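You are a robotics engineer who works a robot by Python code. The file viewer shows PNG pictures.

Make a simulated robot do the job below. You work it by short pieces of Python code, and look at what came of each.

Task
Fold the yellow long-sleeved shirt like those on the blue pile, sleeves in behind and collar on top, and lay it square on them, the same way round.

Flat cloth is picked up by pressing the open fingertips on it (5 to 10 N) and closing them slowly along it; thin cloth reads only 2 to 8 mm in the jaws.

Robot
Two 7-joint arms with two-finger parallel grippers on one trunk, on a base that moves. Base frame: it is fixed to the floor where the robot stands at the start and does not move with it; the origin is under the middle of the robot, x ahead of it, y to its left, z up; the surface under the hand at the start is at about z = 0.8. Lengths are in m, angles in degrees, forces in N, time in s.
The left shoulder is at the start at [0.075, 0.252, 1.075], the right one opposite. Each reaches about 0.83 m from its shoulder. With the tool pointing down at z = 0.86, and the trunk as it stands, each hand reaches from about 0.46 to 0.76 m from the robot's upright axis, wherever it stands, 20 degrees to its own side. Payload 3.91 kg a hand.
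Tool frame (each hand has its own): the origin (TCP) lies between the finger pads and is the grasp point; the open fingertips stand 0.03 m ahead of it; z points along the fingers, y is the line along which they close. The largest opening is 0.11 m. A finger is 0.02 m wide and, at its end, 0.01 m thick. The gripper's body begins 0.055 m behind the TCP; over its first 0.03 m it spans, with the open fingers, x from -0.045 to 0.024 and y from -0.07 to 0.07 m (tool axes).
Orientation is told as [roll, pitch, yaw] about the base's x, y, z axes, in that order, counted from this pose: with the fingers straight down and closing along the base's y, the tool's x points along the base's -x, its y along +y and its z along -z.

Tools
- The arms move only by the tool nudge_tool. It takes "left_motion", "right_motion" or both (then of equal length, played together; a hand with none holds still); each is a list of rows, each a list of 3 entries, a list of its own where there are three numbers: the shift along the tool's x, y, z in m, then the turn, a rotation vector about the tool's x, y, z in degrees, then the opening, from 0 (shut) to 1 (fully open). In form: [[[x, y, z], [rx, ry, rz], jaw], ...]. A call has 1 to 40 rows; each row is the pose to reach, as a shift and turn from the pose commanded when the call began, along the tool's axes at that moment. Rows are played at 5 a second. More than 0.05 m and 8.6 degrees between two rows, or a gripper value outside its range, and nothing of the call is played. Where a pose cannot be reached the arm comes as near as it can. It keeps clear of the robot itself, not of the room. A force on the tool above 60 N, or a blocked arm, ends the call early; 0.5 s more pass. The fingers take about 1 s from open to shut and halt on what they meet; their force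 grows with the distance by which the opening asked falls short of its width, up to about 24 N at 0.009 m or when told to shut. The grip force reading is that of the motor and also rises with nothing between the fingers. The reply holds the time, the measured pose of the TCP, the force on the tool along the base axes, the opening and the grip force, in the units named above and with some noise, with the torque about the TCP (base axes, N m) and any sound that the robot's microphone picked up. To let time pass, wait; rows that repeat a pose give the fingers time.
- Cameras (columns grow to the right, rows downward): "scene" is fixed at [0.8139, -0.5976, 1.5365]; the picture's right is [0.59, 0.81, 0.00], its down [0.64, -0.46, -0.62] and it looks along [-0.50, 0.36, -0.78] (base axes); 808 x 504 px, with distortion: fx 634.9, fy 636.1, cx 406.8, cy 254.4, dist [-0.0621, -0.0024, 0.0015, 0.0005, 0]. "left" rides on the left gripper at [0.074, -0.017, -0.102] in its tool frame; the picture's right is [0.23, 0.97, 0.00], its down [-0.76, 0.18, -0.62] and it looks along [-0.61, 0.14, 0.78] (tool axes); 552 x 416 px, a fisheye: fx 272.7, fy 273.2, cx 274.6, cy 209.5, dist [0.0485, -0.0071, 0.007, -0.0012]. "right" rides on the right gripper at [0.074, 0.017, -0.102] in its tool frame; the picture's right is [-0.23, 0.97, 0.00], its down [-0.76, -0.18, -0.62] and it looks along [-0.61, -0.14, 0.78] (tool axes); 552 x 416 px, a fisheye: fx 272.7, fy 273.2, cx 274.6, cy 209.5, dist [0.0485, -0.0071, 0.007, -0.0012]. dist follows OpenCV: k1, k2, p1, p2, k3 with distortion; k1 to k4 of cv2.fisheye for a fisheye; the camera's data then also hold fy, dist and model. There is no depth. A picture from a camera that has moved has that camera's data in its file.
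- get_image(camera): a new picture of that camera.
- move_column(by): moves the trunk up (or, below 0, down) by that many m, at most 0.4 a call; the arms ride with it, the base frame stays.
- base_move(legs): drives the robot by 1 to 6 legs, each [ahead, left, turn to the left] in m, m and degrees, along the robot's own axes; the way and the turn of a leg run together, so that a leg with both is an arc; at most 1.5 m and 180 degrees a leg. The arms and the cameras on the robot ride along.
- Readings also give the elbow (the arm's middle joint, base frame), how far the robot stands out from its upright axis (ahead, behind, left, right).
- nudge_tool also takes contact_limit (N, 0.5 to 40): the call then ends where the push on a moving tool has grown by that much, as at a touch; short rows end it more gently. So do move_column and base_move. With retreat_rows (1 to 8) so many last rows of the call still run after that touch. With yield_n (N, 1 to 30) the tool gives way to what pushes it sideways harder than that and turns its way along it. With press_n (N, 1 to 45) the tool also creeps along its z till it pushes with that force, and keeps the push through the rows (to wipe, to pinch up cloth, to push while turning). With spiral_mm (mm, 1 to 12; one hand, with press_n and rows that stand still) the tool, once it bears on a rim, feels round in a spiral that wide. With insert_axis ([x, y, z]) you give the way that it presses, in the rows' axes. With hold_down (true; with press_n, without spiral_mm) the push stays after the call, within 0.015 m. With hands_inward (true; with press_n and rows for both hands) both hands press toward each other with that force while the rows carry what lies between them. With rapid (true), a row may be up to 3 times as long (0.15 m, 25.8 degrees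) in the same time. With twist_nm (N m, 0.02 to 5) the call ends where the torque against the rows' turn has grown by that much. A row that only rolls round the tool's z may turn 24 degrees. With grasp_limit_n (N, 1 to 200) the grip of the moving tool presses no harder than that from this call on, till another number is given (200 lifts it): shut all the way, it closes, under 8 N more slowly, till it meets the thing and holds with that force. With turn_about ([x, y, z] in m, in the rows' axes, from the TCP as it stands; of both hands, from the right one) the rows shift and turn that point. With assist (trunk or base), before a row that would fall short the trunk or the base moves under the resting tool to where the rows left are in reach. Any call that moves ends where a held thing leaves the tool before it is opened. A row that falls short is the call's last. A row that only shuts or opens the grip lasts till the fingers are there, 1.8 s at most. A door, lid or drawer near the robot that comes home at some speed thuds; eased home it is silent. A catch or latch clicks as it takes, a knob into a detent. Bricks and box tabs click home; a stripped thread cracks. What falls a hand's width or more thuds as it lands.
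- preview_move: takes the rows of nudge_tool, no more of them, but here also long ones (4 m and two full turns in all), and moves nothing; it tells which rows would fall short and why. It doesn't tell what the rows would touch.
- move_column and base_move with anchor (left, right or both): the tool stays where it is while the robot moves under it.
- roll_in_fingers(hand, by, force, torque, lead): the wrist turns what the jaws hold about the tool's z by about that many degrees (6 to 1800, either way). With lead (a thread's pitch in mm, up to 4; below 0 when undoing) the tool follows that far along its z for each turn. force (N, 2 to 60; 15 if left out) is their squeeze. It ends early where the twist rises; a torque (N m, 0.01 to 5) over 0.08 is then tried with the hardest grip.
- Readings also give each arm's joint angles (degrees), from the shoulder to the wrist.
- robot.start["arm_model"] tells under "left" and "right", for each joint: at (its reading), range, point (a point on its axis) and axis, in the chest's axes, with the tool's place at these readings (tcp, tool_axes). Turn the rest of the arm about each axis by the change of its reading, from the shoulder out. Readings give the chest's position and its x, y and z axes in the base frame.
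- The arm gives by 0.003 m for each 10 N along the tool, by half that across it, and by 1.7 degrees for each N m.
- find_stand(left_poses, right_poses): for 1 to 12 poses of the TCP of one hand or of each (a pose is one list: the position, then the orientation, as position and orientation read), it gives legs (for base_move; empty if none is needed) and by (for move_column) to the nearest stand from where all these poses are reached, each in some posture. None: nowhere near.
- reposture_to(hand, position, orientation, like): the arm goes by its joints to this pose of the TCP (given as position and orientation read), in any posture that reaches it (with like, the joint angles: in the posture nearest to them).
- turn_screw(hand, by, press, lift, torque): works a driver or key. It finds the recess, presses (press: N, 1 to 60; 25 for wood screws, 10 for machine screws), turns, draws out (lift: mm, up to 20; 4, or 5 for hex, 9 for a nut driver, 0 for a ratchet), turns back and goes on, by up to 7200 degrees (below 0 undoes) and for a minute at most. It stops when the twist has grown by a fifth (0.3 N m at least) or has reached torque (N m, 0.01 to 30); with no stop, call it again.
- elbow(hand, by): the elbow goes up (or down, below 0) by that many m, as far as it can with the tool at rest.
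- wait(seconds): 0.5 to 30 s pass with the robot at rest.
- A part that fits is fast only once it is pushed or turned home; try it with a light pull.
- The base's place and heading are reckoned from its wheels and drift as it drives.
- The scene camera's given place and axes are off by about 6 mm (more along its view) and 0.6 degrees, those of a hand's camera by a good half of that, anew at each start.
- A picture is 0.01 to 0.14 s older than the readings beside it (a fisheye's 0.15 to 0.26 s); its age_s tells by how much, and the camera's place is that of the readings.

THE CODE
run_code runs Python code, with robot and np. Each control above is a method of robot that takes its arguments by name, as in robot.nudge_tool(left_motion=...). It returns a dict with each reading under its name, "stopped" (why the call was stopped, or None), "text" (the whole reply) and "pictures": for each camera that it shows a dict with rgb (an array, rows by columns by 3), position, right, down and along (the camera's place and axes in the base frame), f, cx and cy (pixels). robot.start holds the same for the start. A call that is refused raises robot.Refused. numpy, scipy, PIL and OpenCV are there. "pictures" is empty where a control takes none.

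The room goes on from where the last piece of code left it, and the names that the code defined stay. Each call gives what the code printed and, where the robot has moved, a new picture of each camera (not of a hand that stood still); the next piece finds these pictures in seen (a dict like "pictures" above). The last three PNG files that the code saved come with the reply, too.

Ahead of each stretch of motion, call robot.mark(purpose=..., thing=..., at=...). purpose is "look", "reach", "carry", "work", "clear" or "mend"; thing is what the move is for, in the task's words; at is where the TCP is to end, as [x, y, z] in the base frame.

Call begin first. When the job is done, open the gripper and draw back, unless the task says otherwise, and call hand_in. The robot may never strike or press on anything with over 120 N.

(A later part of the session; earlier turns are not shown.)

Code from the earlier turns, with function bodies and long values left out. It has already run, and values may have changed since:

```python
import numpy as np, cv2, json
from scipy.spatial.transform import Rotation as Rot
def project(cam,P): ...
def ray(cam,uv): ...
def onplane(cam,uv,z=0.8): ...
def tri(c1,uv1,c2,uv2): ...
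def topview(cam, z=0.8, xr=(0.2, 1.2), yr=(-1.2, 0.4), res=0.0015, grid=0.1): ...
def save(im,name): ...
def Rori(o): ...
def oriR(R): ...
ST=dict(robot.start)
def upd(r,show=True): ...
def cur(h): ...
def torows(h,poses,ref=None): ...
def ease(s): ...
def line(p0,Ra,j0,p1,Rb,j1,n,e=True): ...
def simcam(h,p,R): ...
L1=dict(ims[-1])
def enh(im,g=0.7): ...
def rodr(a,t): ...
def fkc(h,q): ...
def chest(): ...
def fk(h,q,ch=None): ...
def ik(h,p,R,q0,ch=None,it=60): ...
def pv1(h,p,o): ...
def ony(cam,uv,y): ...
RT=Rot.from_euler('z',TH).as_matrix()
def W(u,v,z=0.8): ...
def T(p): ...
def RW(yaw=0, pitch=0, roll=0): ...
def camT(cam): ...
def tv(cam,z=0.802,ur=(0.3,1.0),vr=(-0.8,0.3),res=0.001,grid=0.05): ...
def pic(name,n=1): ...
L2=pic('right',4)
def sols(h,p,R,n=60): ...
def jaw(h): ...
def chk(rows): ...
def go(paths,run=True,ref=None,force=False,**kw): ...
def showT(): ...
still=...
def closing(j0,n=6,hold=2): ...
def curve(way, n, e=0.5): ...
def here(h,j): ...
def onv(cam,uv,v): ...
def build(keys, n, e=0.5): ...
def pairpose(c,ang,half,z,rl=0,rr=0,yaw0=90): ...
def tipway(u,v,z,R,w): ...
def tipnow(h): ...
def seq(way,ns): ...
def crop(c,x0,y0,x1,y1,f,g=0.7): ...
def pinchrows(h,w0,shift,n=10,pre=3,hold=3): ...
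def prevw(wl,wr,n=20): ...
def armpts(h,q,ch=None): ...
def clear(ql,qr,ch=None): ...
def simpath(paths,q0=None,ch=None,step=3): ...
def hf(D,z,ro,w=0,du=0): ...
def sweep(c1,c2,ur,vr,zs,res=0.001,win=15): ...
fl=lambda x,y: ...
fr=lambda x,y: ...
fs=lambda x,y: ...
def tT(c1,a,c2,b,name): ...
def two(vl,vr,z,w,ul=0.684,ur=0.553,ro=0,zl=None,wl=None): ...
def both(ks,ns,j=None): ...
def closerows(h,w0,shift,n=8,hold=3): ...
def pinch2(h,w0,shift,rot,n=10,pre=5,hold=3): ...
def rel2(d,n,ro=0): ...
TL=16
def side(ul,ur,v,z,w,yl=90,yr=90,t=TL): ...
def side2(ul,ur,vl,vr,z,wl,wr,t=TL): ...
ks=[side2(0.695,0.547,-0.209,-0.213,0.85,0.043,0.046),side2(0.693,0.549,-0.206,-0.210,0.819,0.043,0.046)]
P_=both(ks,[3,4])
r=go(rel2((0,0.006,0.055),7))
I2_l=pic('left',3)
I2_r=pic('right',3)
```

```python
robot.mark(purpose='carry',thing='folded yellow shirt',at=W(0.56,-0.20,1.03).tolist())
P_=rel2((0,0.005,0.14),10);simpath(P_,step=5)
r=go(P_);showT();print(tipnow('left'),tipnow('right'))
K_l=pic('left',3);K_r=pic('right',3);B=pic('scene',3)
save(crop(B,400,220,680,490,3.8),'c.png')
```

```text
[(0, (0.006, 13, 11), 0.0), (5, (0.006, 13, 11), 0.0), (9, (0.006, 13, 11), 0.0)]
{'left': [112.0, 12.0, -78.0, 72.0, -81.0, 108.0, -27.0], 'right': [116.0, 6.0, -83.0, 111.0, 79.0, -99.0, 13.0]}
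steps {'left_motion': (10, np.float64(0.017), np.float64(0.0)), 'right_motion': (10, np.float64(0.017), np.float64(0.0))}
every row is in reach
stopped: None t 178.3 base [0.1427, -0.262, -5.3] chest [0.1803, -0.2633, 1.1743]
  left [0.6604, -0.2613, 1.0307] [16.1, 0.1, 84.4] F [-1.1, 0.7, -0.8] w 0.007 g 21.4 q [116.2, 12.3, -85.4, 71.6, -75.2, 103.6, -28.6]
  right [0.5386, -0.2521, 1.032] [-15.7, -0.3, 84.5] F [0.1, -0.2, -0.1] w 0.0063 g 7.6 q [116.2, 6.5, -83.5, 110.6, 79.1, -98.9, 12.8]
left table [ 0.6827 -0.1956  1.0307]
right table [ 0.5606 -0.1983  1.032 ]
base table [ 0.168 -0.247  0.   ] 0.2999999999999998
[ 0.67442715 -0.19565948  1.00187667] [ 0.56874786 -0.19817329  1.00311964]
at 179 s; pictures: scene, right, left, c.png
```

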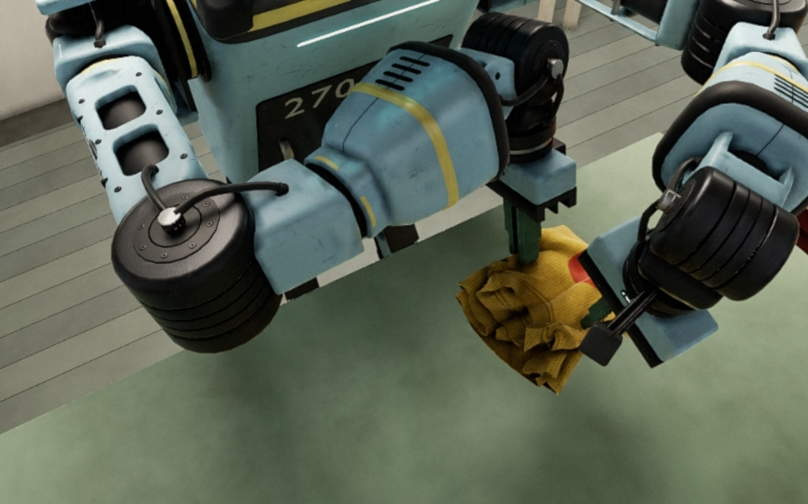

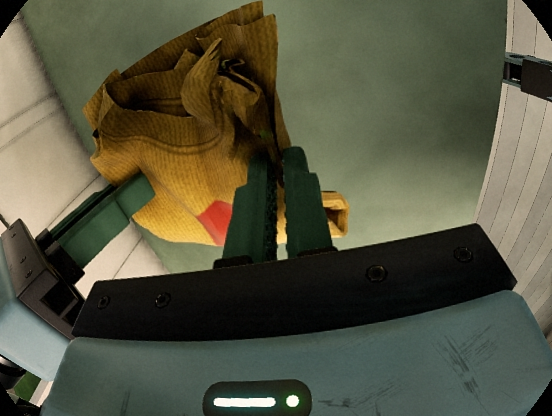

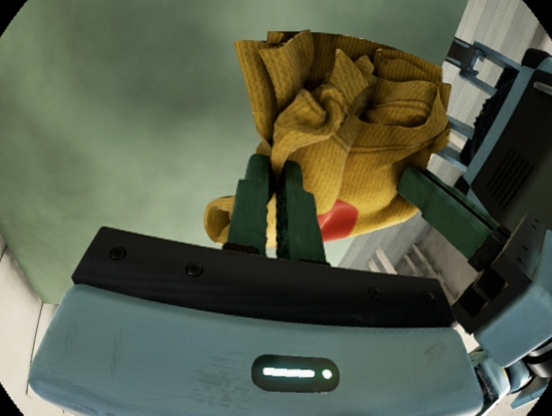

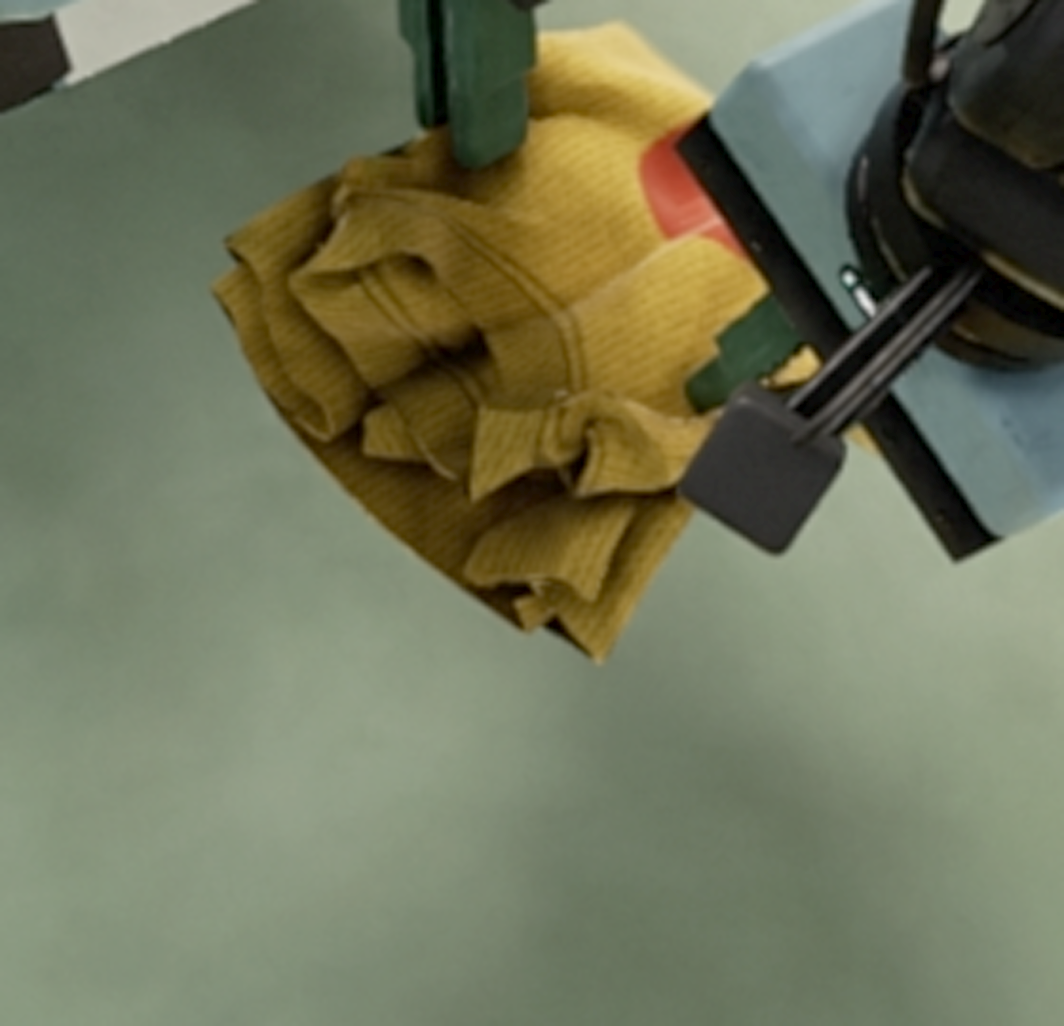

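```python
print('table right corners',onplane(camT(L2),[(268,206),(8,70)],0.8).round(3),onplane(camT(L1),[(208,258),(21,175)],0.8).round(3))
print(ST['stands out'],T(ST['right_elbow']).round(3))
wall=onplane(camT(L2),[(8,70)],0.8)[0][1]
if wall<-1.42:
    robot.mark(purpose='carry',thing='folded yellow shirt, to the blue pile',at=W(0.627,-0.85,1.032).tolist())
    r=upd(robot.base_move(legs=[[0.062,-0.653,0.0]]));showT();print(tipnow('left'),tipnow('right'))
    M_l=pic('left',4);M_r=pic('right',4)
    save(np.hstack([enh(tv(M_l,0.845,(0.58,0.88),(-0.99,-0.69),0.0005,0.025)),enh(tv(L1,0.845,(0.58,0.88),(-0.99,-0.69),0.0005,0.025))]),'a.png')
```

```text
table right corners [[ 1.029 -1.306  0.8  ]
 [ 0.348 -1.301  0.8  ]] [[ 1.033 -1.314  0.8  ]
 [ 0.347 -1.3    0.8  ]]
[0.63, 0.28, 0.36, 0.32] [ 0.559 -0.502  1.183]
at 179 s; pictures: none, as the robot has not moved
```

```python
robot.mark(purpose='carry',thing='folded yellow shirt, to the blue pile',at=W(0.635,-0.82,1.032).tolist())
r=upd(robot.base_move(legs=[[0.070,-0.625,0.0]]));showT();print(tipnow('left'),tipnow('right'),ST['stands out'])
M_l=pic('left',4);M_r=pic('right',4)
save(np.hstack([enh(tv(M_l,0.845,(0.58,0.88),(-0.99,-0.69),0.0005,0.025)),enh(tv(L1,0.845,(0.58,0.88),(-0.99,-0.69),0.0005,0.025))]),'a.png')
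```

```text
stopped: None t 185.3 base [0.1593, -0.8767, -4.3] chest [0.1954, -0.8769, 1.1743]
  left [0.676, -0.8662, 1.0303] [16.1, 0.1, 85.4] F [-0.9, 0.8, -0.6] w 0.007 g 21.2 q [116.2, 12.3, -85.4, 71.5, -75.2, 103.6, -28.6]
  right [0.5536, -0.8593, 1.0325] [-15.7, -0.3, 85.5] F [0.1, -0.3, -0.3] w 0.0063 g 7.6 q [116.2, 6.5, -83.5, 110.6, 79.2, -99.0, 12.8]
left table [ 0.7573 -0.7961  1.0303]
right table [ 0.6348 -0.8012  1.0325]
base table [ 0.244 -0.857  0.   ] 1.2999999999999998
[ 0.74898274 -0.79629543  1.00147667] [ 0.64292449 -0.80086998  1.00361964] [0.63, 0.28, 0.36, 0.32]
at 185 s; pictures: scene, right, left, a.png
```

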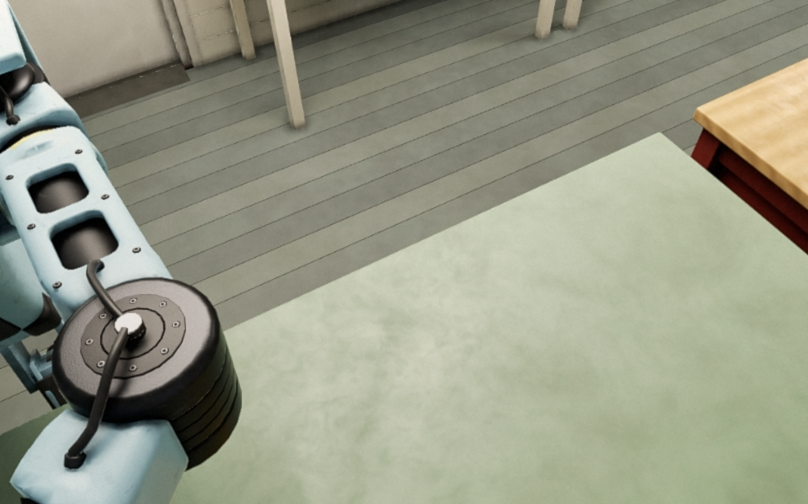

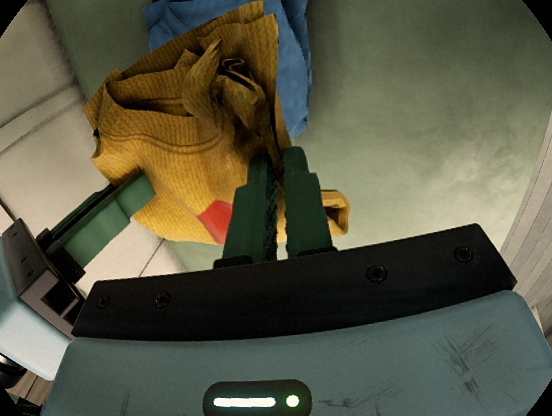

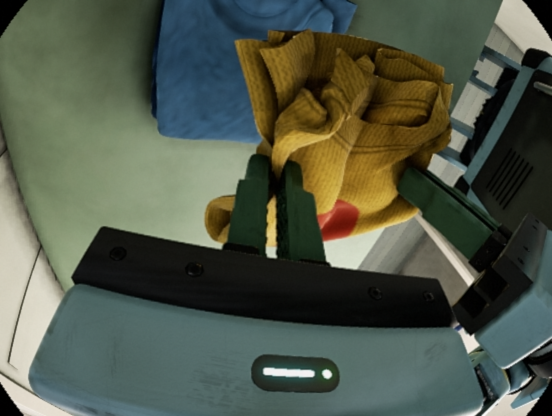

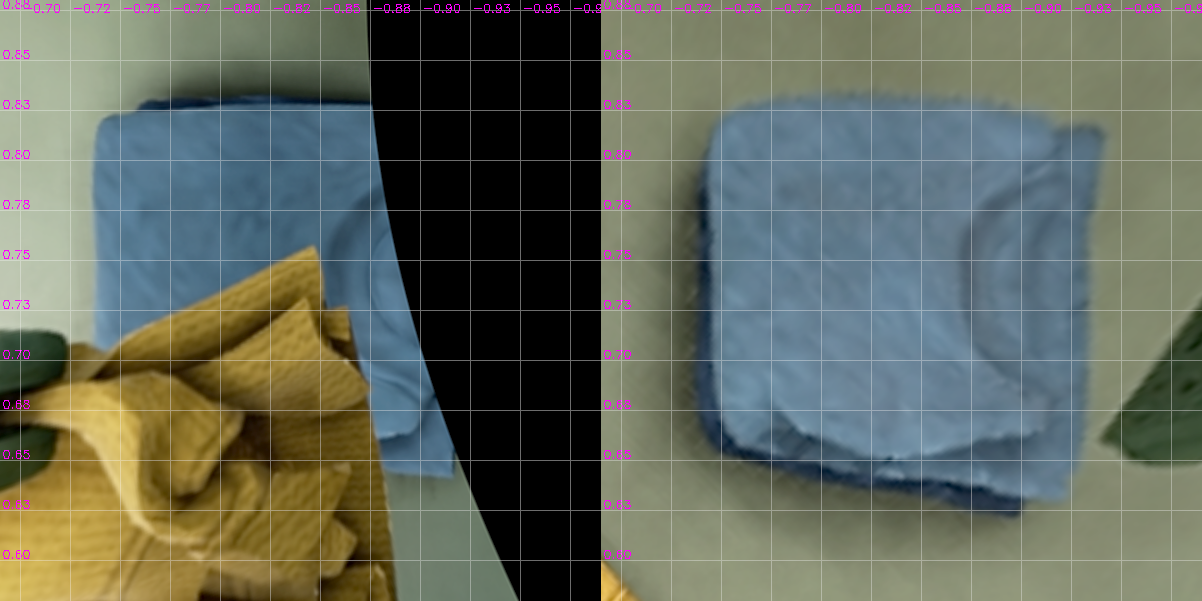

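```python
save(np.hstack([enh(tv(M_l,0.835,(0.58,0.88),(-0.99,-0.69),0.0005,0.025)),enh(tv(M_r,0.835,(0.58,0.88),(-0.99,-0.69),0.0005,0.025))]),'a.png')
save(crop(M_l,140,0,380,160,5),'b.png');save(crop(M_r,120,0,340,160,5),'c.png')
```

```text
at 185 s; pictures: a.png, b.png, c.png
```

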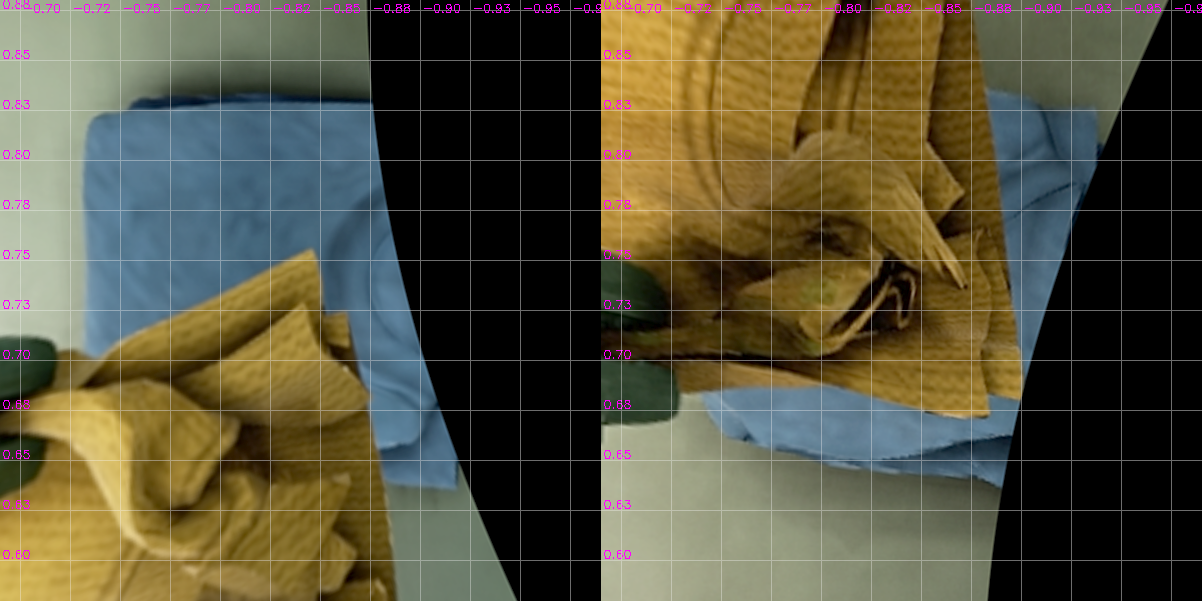

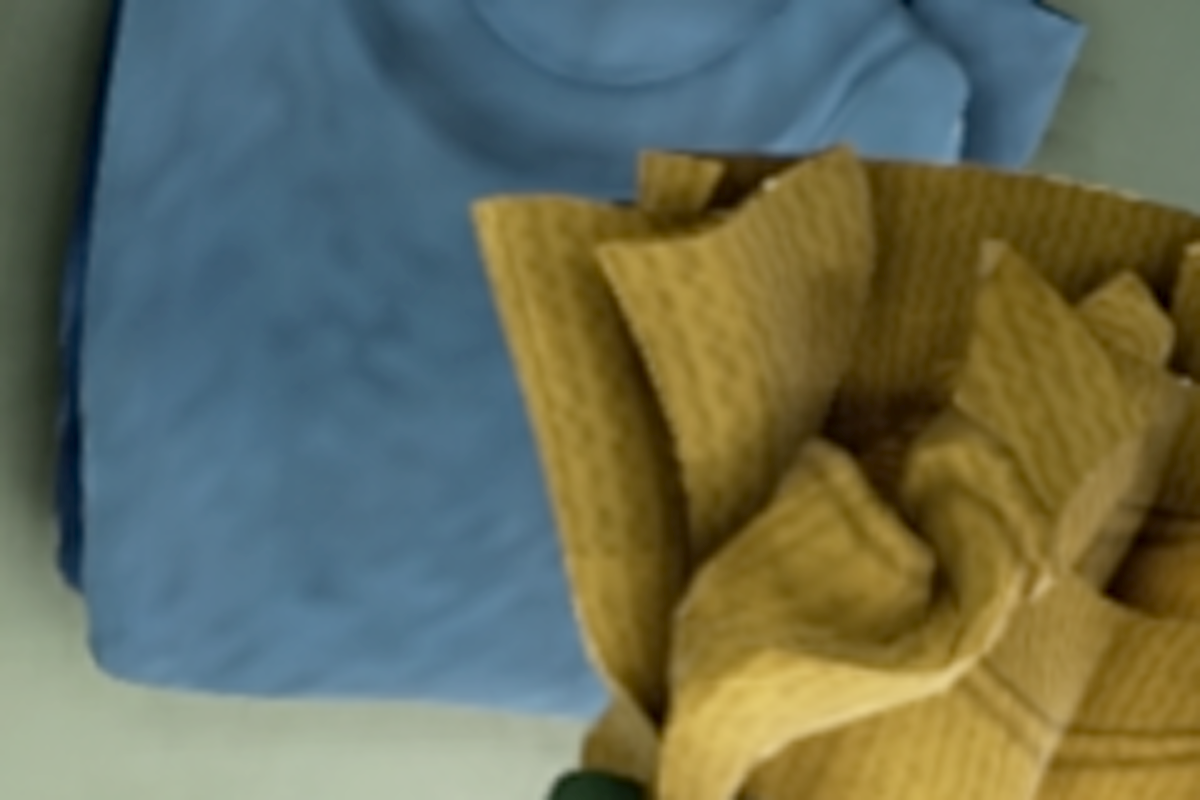

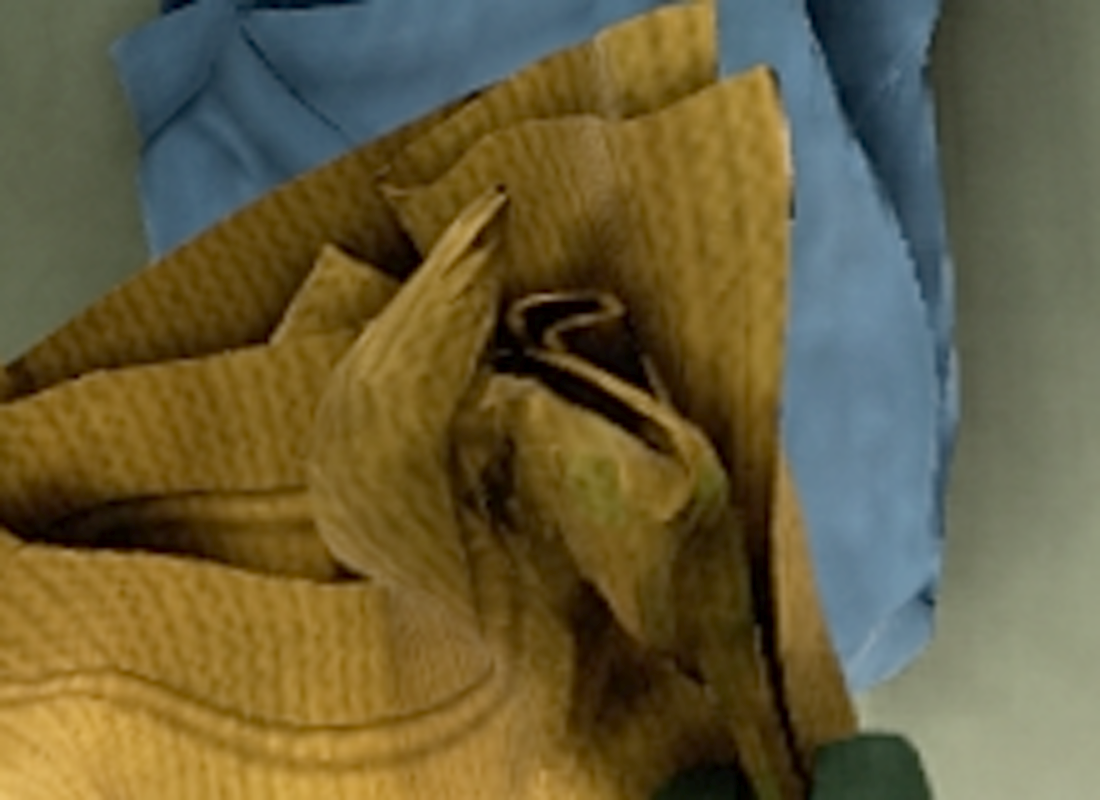

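```python
gl_=lambda x,y:(140+x/5-0.4,y/5-0.4);gr_=lambda x,y:(120+x/5-0.4,y/5-0.4)
tT(M_l,gl_(1135,273),M_r,gr_(327,245),'far cuff tip')
tT(M_l,(236,41),M_r,(83,108),'far hem corner')
tT(M_l,(445,68),M_r,gr_(714,2),'near hem inner corner')
tT(M_l,(452,86),M_r,gr_(770,68),'near hem corner')
tT(M_l,(347,202),M_r,(222,200),'print top')
print('pinch',tipnow('left'),tipnow('right'))
# fold-end corners: where their rays meet the planes of the packet's sides
for nm,c,uv,u in(('far fold corner',M_l,(206,222),0.775),('near fold corner',M_r,(349,220),0.612)):
    ct=camT(c);d=ray(ct,[uv])[0];o=ct['position']
    for L in(0.2,0.22,0.24,0.26): print(nm,(o+d*L).round(3))
save(crop(M_l,190,170,430,260,5),'b.png');save(crop(M_r,120,170,360,260,5),'c.png')
```

```text
far cuff tip [ 0.695 -0.871  0.969] 0.0047
far hem corner [ 0.781 -0.861  0.996] 0.0032
near hem inner corner [ 0.636 -0.885  0.981] 0.0051
near hem corner [ 0.629 -0.876  0.989] 0.0067
print top [ 0.687 -0.775  0.999] 0.0022
pinch [ 0.74898274 -0.79629543  1.00147667] [ 0.64292449 -0.80086998  1.00361964]
far fold corner [ 0.779 -0.735  0.978]
far fold corner [ 0.776 -0.722  0.963]
far fold corner [ 0.774 -0.709  0.949]
far fold corner [ 0.771 -0.695  0.934]
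near fold corner [ 0.606 -0.741  0.978]
near fold corner [ 0.607 -0.728  0.964]
near fold corner [ 0.609 -0.714  0.949]
near fold corner [ 0.61  -0.701  0.934]
at 185 s; pictures: b.png, c.png
```

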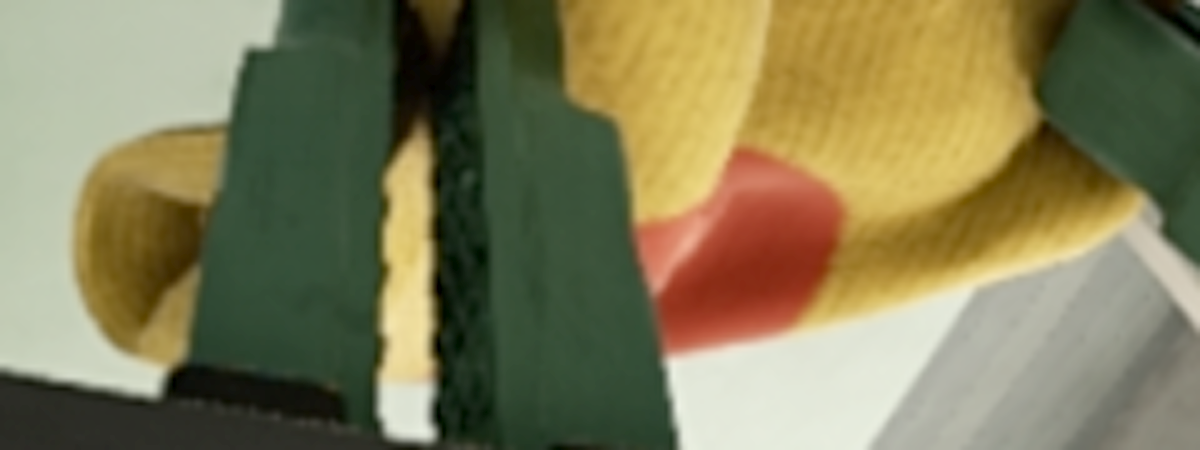

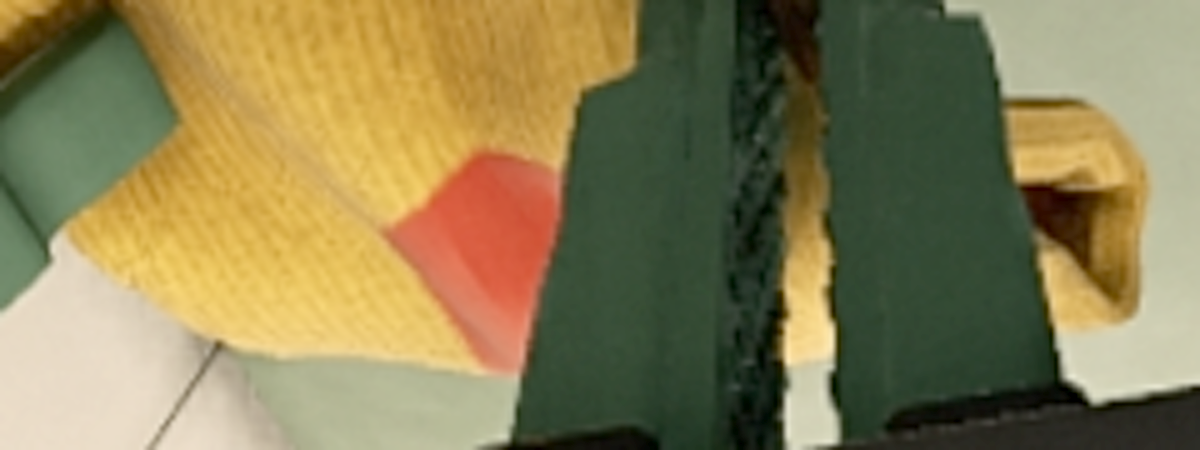

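```python
tl0,tr0=tipnow('left'),tipnow('right');c0=(tl0+tr0)/2;Rl0,Rr0=cur('left')[1],cur('right')[1]
def carry(c,ang,w=0,spread=0,tilt=0):
    Rz=Rot.from_euler('z',ang,degrees=True).as_matrix();out=[]
    for t,R,s in((tl0,Rl0,1),(tr0,Rr0,-1)):
        p=np.array(c)+Rz@(t-c0+np.array([s*spread,0,0]))
        Rt=RT@Rz@Rot.from_euler('y',s*tilt,degrees=True).as_matrix()@RT.T@R
        out.append(tipway(p[0],p[1],p[2],Rt,w))
    return out
ks=[carry((0.735,-0.818,0.965),-3.8),carry((0.7405,-0.828,0.928),-4.5),carry((0.7405,-0.845,0.897),-4.5)]
P_={h:curve([here(h,0)]+[k[i] for k in ks],13,0.7) for i,h in enumerate(('left','right'))};simpath(P_,step=4)
robot.mark(purpose='carry',thing='folded yellow shirt, onto the blue pile',at=W(0.68,-0.848,0.885).tolist())
r=go(P_);showT();print(tipnow('left'),tipnow('right'),ST['stands out'])
N_l=pic('left',4);N_r=pic('right',4)
save(np.hstack([enh(tv(N_l,0.845,(0.58,0.88),(-0.99,-0.69),0.0005,0.025)),enh(tv(N_r,0.845,(0.58,0.88),(-0.99,-0.69),0.0005,0.025))]),'a.png')
```

```text
[(0, (0.006, 13, 11), 0.0), (4, (0.005, 13, 11), 0.0), (8, (0.006, 13, 11), 0.0), (12, (0.006, 13, 11), 0.0)]
{'left': [108.0, -4.0, -91.0, 43.0, -83.0, 97.0, -47.0], 'right': [107.0, 14.0, -93.0, 109.0, 67.0, -90.0, 10.0]}
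steps {'left_motion': (13, np.float64(0.014), np.float64(0.8)), 'right_motion': (13, np.float64(0.014), np.float64(0.8))}
every row is in reach
stopped: None t 188.3 base [0.1593, -0.8768, -4.3] chest [0.1954, -0.8772, 1.1738]
  left [0.7151, -0.9216, 0.9244] [15.8, 0.1, 80.9] F [-0.8, 1.1, -0.7] w 0.007 g 21.0 q [108.2, -4.3, -90.7, 43.6, -82.9, 97.2, -46.6]
  right [0.5936, -0.9057, 0.9274] [-15.7, -0.3, 80.9] F [-0.2, -0.2, 0.1] w 0.0062 g 7.7 q [107.3, 14.1, -93.0, 109.0, 67.0, -90.2, 10.4]
left table [ 0.8016 -0.8474  0.9244]
right table [ 0.6791 -0.8435  0.9274]
base table [ 0.244 -0.857  0.   ] 1.2999999999999998
[ 0.79346327 -0.84697166  0.8955335 ] [ 0.68725992 -0.8437969   0.89851964] [0.67, 0.28, 0.31, 0.36]
at 189 s; pictures: scene, right, left, a.png
```

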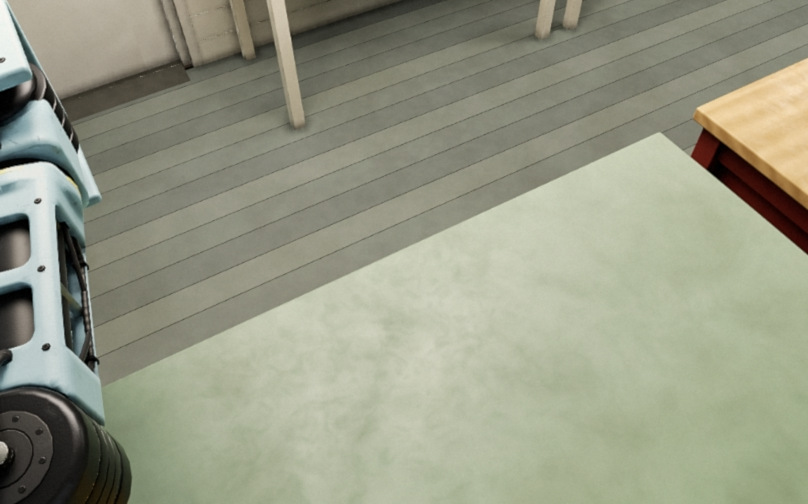

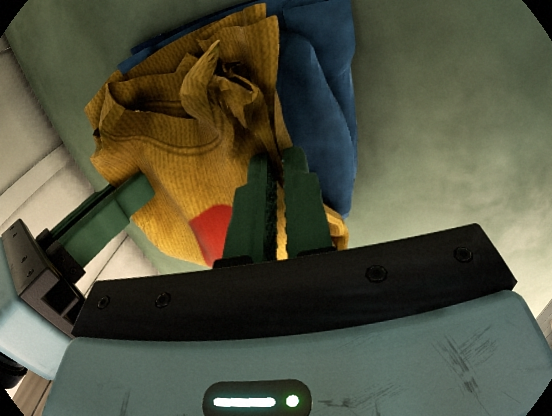

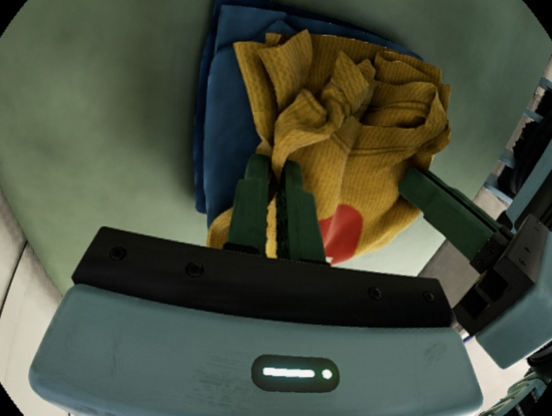

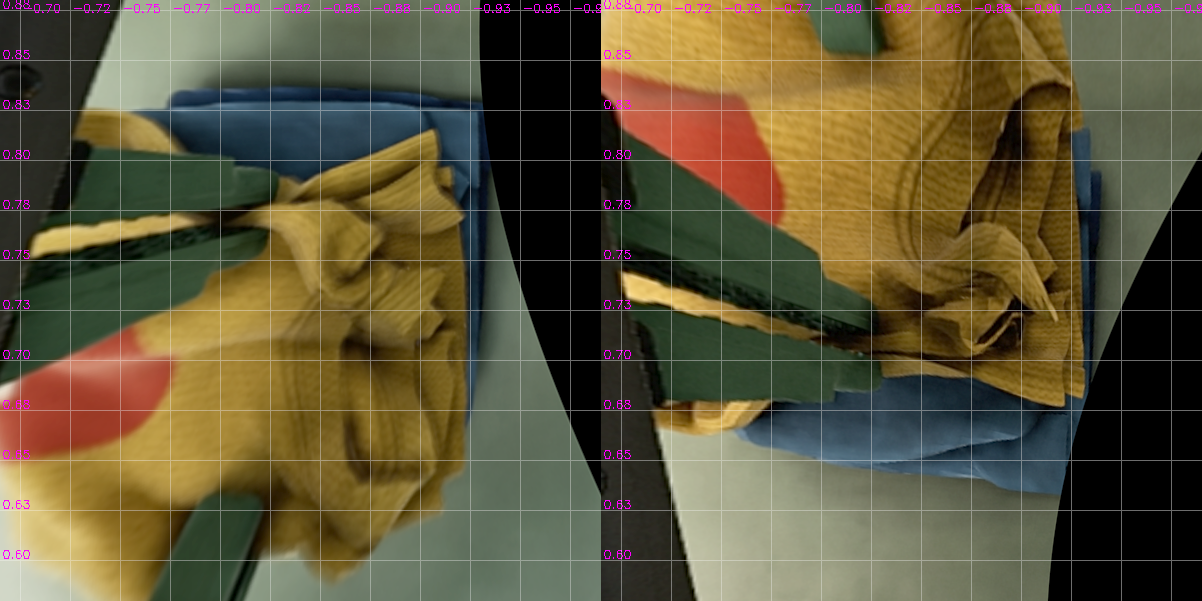

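```python
ks=[carry((0.7400,-0.849,0.875),-4.5),carry((0.7400,-0.850,0.851),-4.5)]
P_={h:curve([here(h,0)]+[k[i] for k in ks],8,0.3) for i,h in enumerate(('left','right'))}
robot.mark(purpose='carry',thing='folded yellow shirt, onto the blue pile',at=W(0.679,-0.849,0.882).tolist())
r=go(P_,contact_limit=3);showT();print(tipnow('left'),tipnow('right'))
```

```text
steps {'left_motion': (8, np.float64(0.007), np.float64(0.1)), 'right_motion': (8, np.float64(0.007), np.float64(0.0))}
every row is in reach
stopped: stopped in row 6 (left hand): the force on the tool changed by as much as was asked; the commanded pose now lies on the row's line, as far along as the tool got t 191.1 base [0.1593, -0.8768, -4.3] chest [0.1952, -0.8769, 1.1738]
  left [0.7143, -0.9251, 0.8992] [16.4, 0.3, 81.0] F [-0.6, 1.0, 1.5] w 0.007 g 22.0 q [105.8, -6.1, -91.5, 39.9, -83.6, 95.6, -48.5]
  right [0.592, -0.9087, 0.9009] [-15.7, -0.3, 80.9] F [-0.2, 0.1, 1.0] w 0.0062 g 7.3 q [104.7, 14.5, -95.0, 108.6, 63.8, -88.5, 10.5]
left table [ 0.8012 -0.851   0.8992]
right table [ 0.6778 -0.8466  0.9009]
base table [ 0.244 -0.857  0.   ] 1.2999999999999998
[ 0.7927006  -0.85062949  0.87042098] [ 0.68596031 -0.84693872  0.87201964]
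at 191 s; pictures: scene, right, left
```

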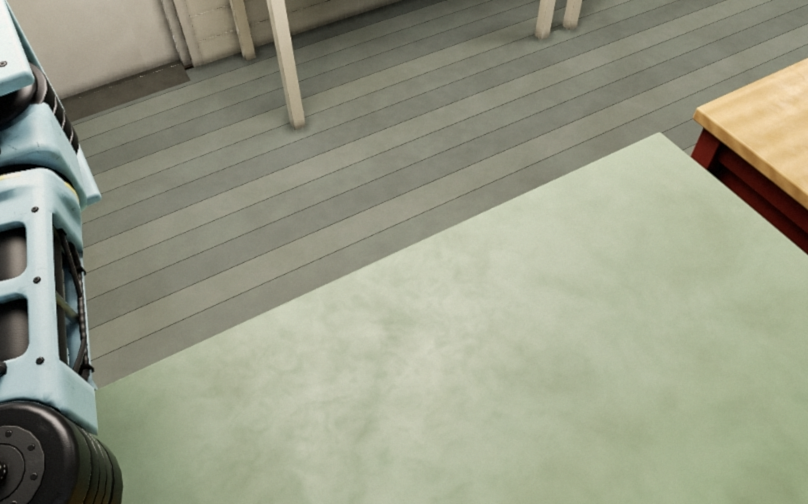

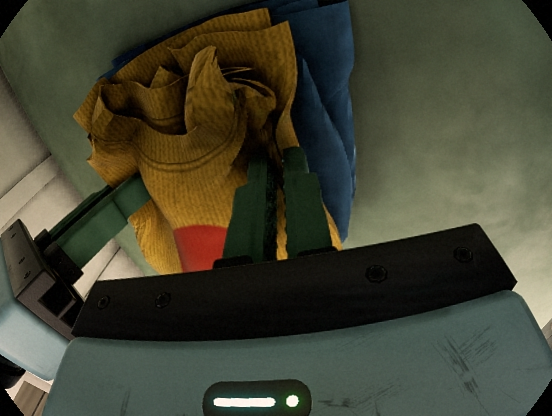

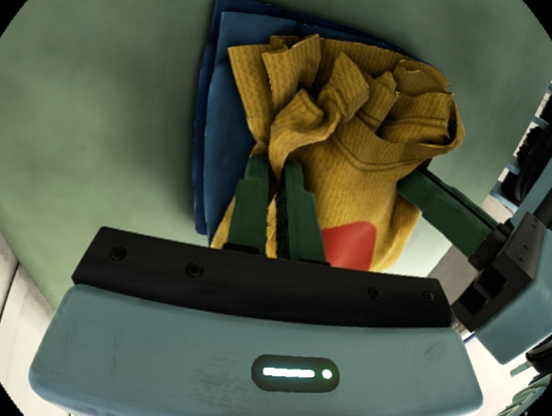

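```python
tl0,tr0=tipnow('left'),tipnow('right');c0=(tl0+tr0)/2;Rl0,Rr0=cur('left')[1],cur('right')[1]
ks=[carry(c0+[0,0,0.003],0,0.018,0.005),carry(c0+[0,0,0.007],0,0.045,0.018)]
P_=both(ks,[3,5],j=0)
robot.mark(purpose='clear',thing='folded yellow shirt',at=W(0.66,-0.847,0.908).tolist())
r=go(P_);showT();print(tipnow('left'),tipnow('right'))
```

```text
steps {'left_motion': (8, np.float64(0.003), np.float64(0.0)), 'right_motion': (8, np.float64(0.003), np.float64(0.0))}
every row is in reach
stopped: None t 193.1 base [0.1593, -0.8768, -4.3] chest [0.1953, -0.877, 1.1738]
  left [0.7317, -0.9274, 0.9064] [16.5, 0.3, 81.0] F [-0.9, 0.7, -0.1] w 0.0449 g 0.0 q [106.6, -12.5, -91.5, 25.3, -83.7, 97.2, -56.6]
  right [0.5751, -0.9075, 0.9081] [-15.8, -0.4, 80.9] F [-0.2, -0.4, 0.5] w 0.0449 g 0.1 q [104.9, 14.6, -94.5, 112.1, 64.0, -90.3, 13.4]
left table [ 0.8187 -0.8516  0.9064]
right table [ 0.6609 -0.847   0.9081]
base table [ 0.244 -0.857  0.   ] 1.2999999999999998
[ 0.81019187 -0.85121751  0.8776358 ] [ 0.66907723 -0.84734646  0.87923416]
at 193 s; pictures: scene, right, left
```

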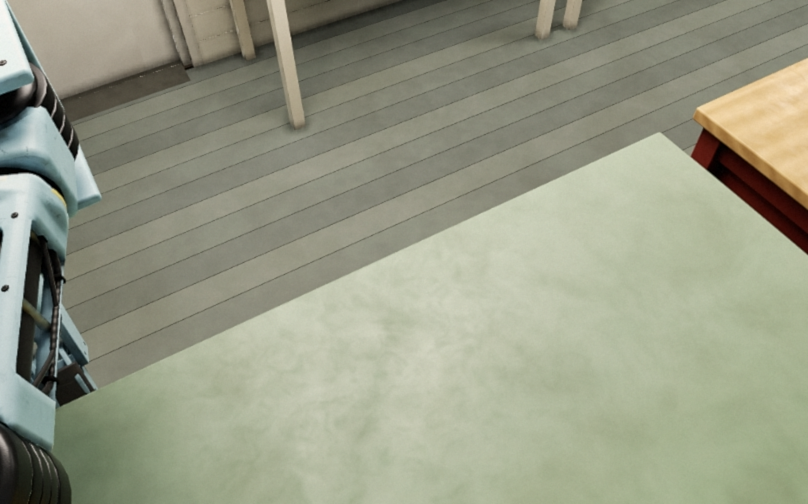

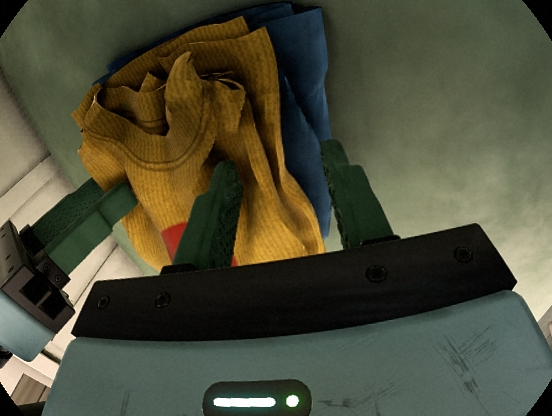

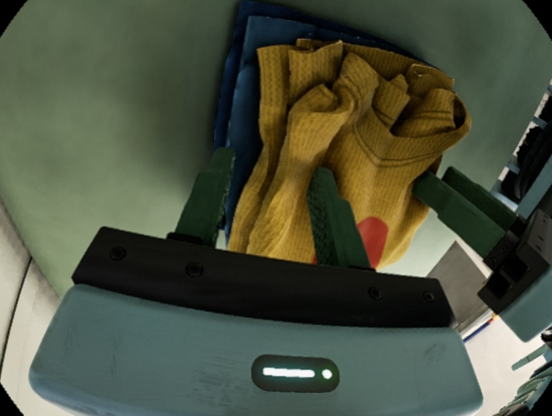

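```python
tl0,tr0=tipnow('left'),tipnow('right');c0=(tl0+tr0)/2;Rl0,Rr0=cur('left')[1],cur('right')[1]
ks=[carry(c0+[0,0,0.002],0,0.045,0.026,-12),carry(c0+[0,0,0.04],0,0.06,0.032,-14),carry(c0+[-0.01,-0.03,0.125],0,0.11,0.028,-14)]
P_=both(ks,[6,3,5]);simpath(P_)
robot.mark(purpose='clear',thing='folded yellow shirt',at=W(0.63,-0.877,1.034).tolist())
r=go(P_);showT();print(ST['stands out'])
O_l=pic('left',5);O_r=pic('right',5)
save(np.hstack([enh(tv(O_l,0.875,(0.58,0.88),(-0.99,-0.69),0.0005,0.025)),enh(tv(O_r,0.875,(0.58,0.88),(-0.99,-0.69),0.0005,0.025))]),'a.png')
```

```text
[(0, (0.028, 4, 0), 0.0), (3, (0.027, 4, 0), 0.0), (6, (0.025, 3, 0), 0.0), (9, (0.025, 3, 0), 0.0), (12, (0.025, 3, 0), 0.0), (13, (0.024, 3, 0), 0.0)]
{'left': [119.0, -8.0, -89.0, 43.0, -85.0, 96.0, -43.0], 'right': [114.0, 19.0, -79.0, 114.0, 92.0, -101.0, 10.0]}
steps {'left_motion': (14, np.float64(0.018), np.float64(2.0)), 'right_motion': (14, np.float64(0.018), np.float64(2.0))}
every row is in reach
stopped: None t 196.4 base [0.1592, -0.8768, -4.3] chest [0.195, -0.8771, 1.1742]
  left [0.7388, -0.959, 1.0323] [2.5, -0.7, 81.0] F [0.3, 0.4, -0.4] w 0.11 g 0.0 q [119.3, -7.9, -88.9, 43.5, -85.2, 96.4, -43.1]
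  right [0.541, -0.9342, 1.0341] [-1.6, 0.4, 81.1] F [0.0, -0.4, 0.1] w 0.1098 g 0.0 q [113.4, 19.2, -79.3, 114.2, 92.5, -100.5, 9.8]
left table [ 0.8289 -0.8823  1.0323]
right table [ 0.6296 -0.8769  1.0341]
base table [ 0.244 -0.857  0.   ] 1.2999999999999998
[0.66, 0.28, 0.31, 0.4]
at 196 s; pictures: scene, right, left, a.png
```

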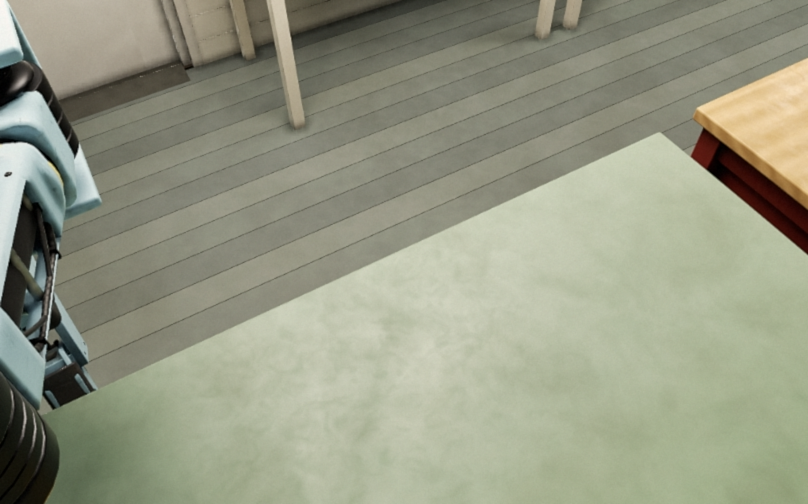

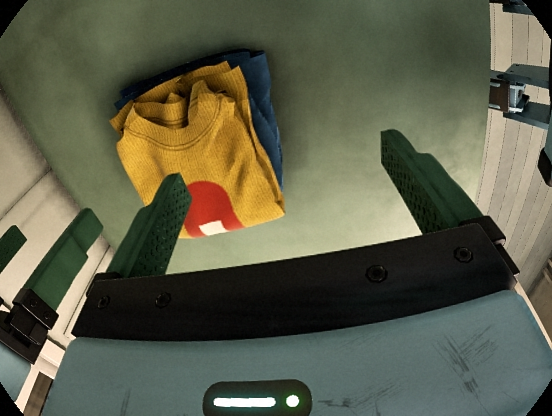

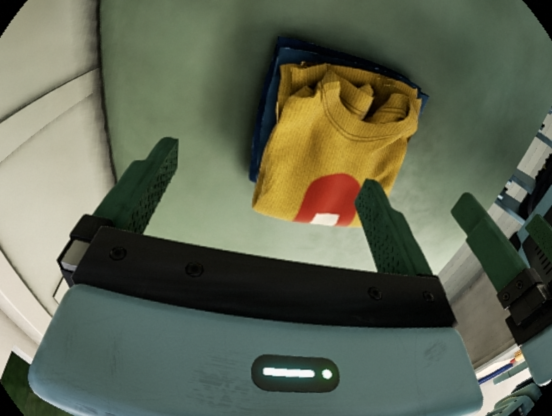

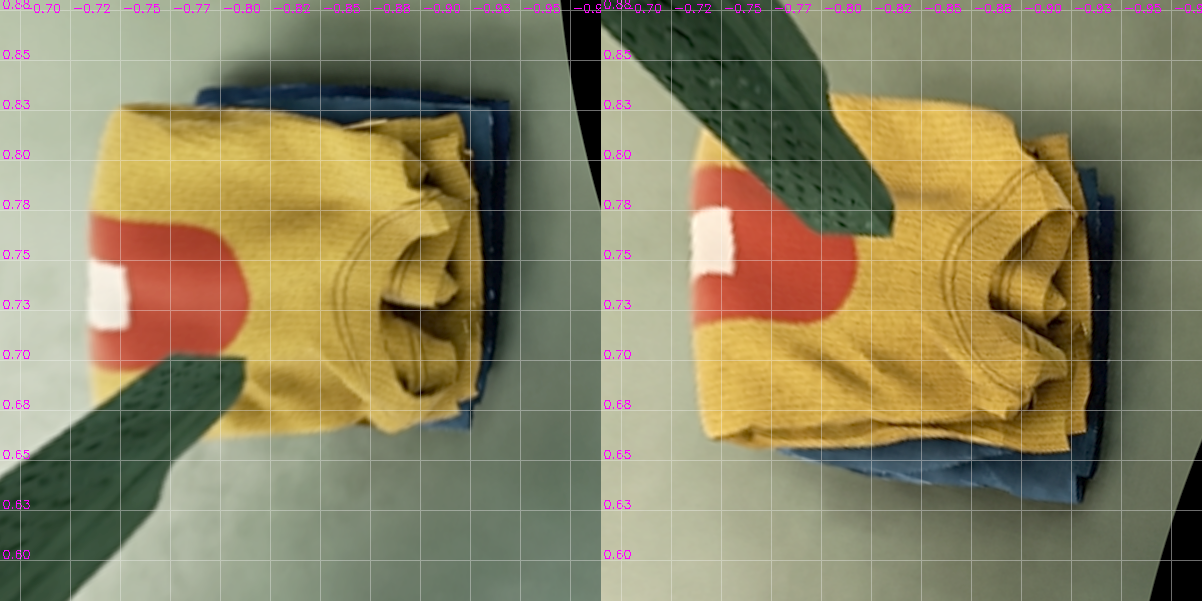

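```python
save(crop(O_l,235,25,445,240,5.4),'a.png');save(crop(O_r,95,35,305,250,5.4),'b.png')
```

```text
at 196 s; pictures: a.png, b.png
```

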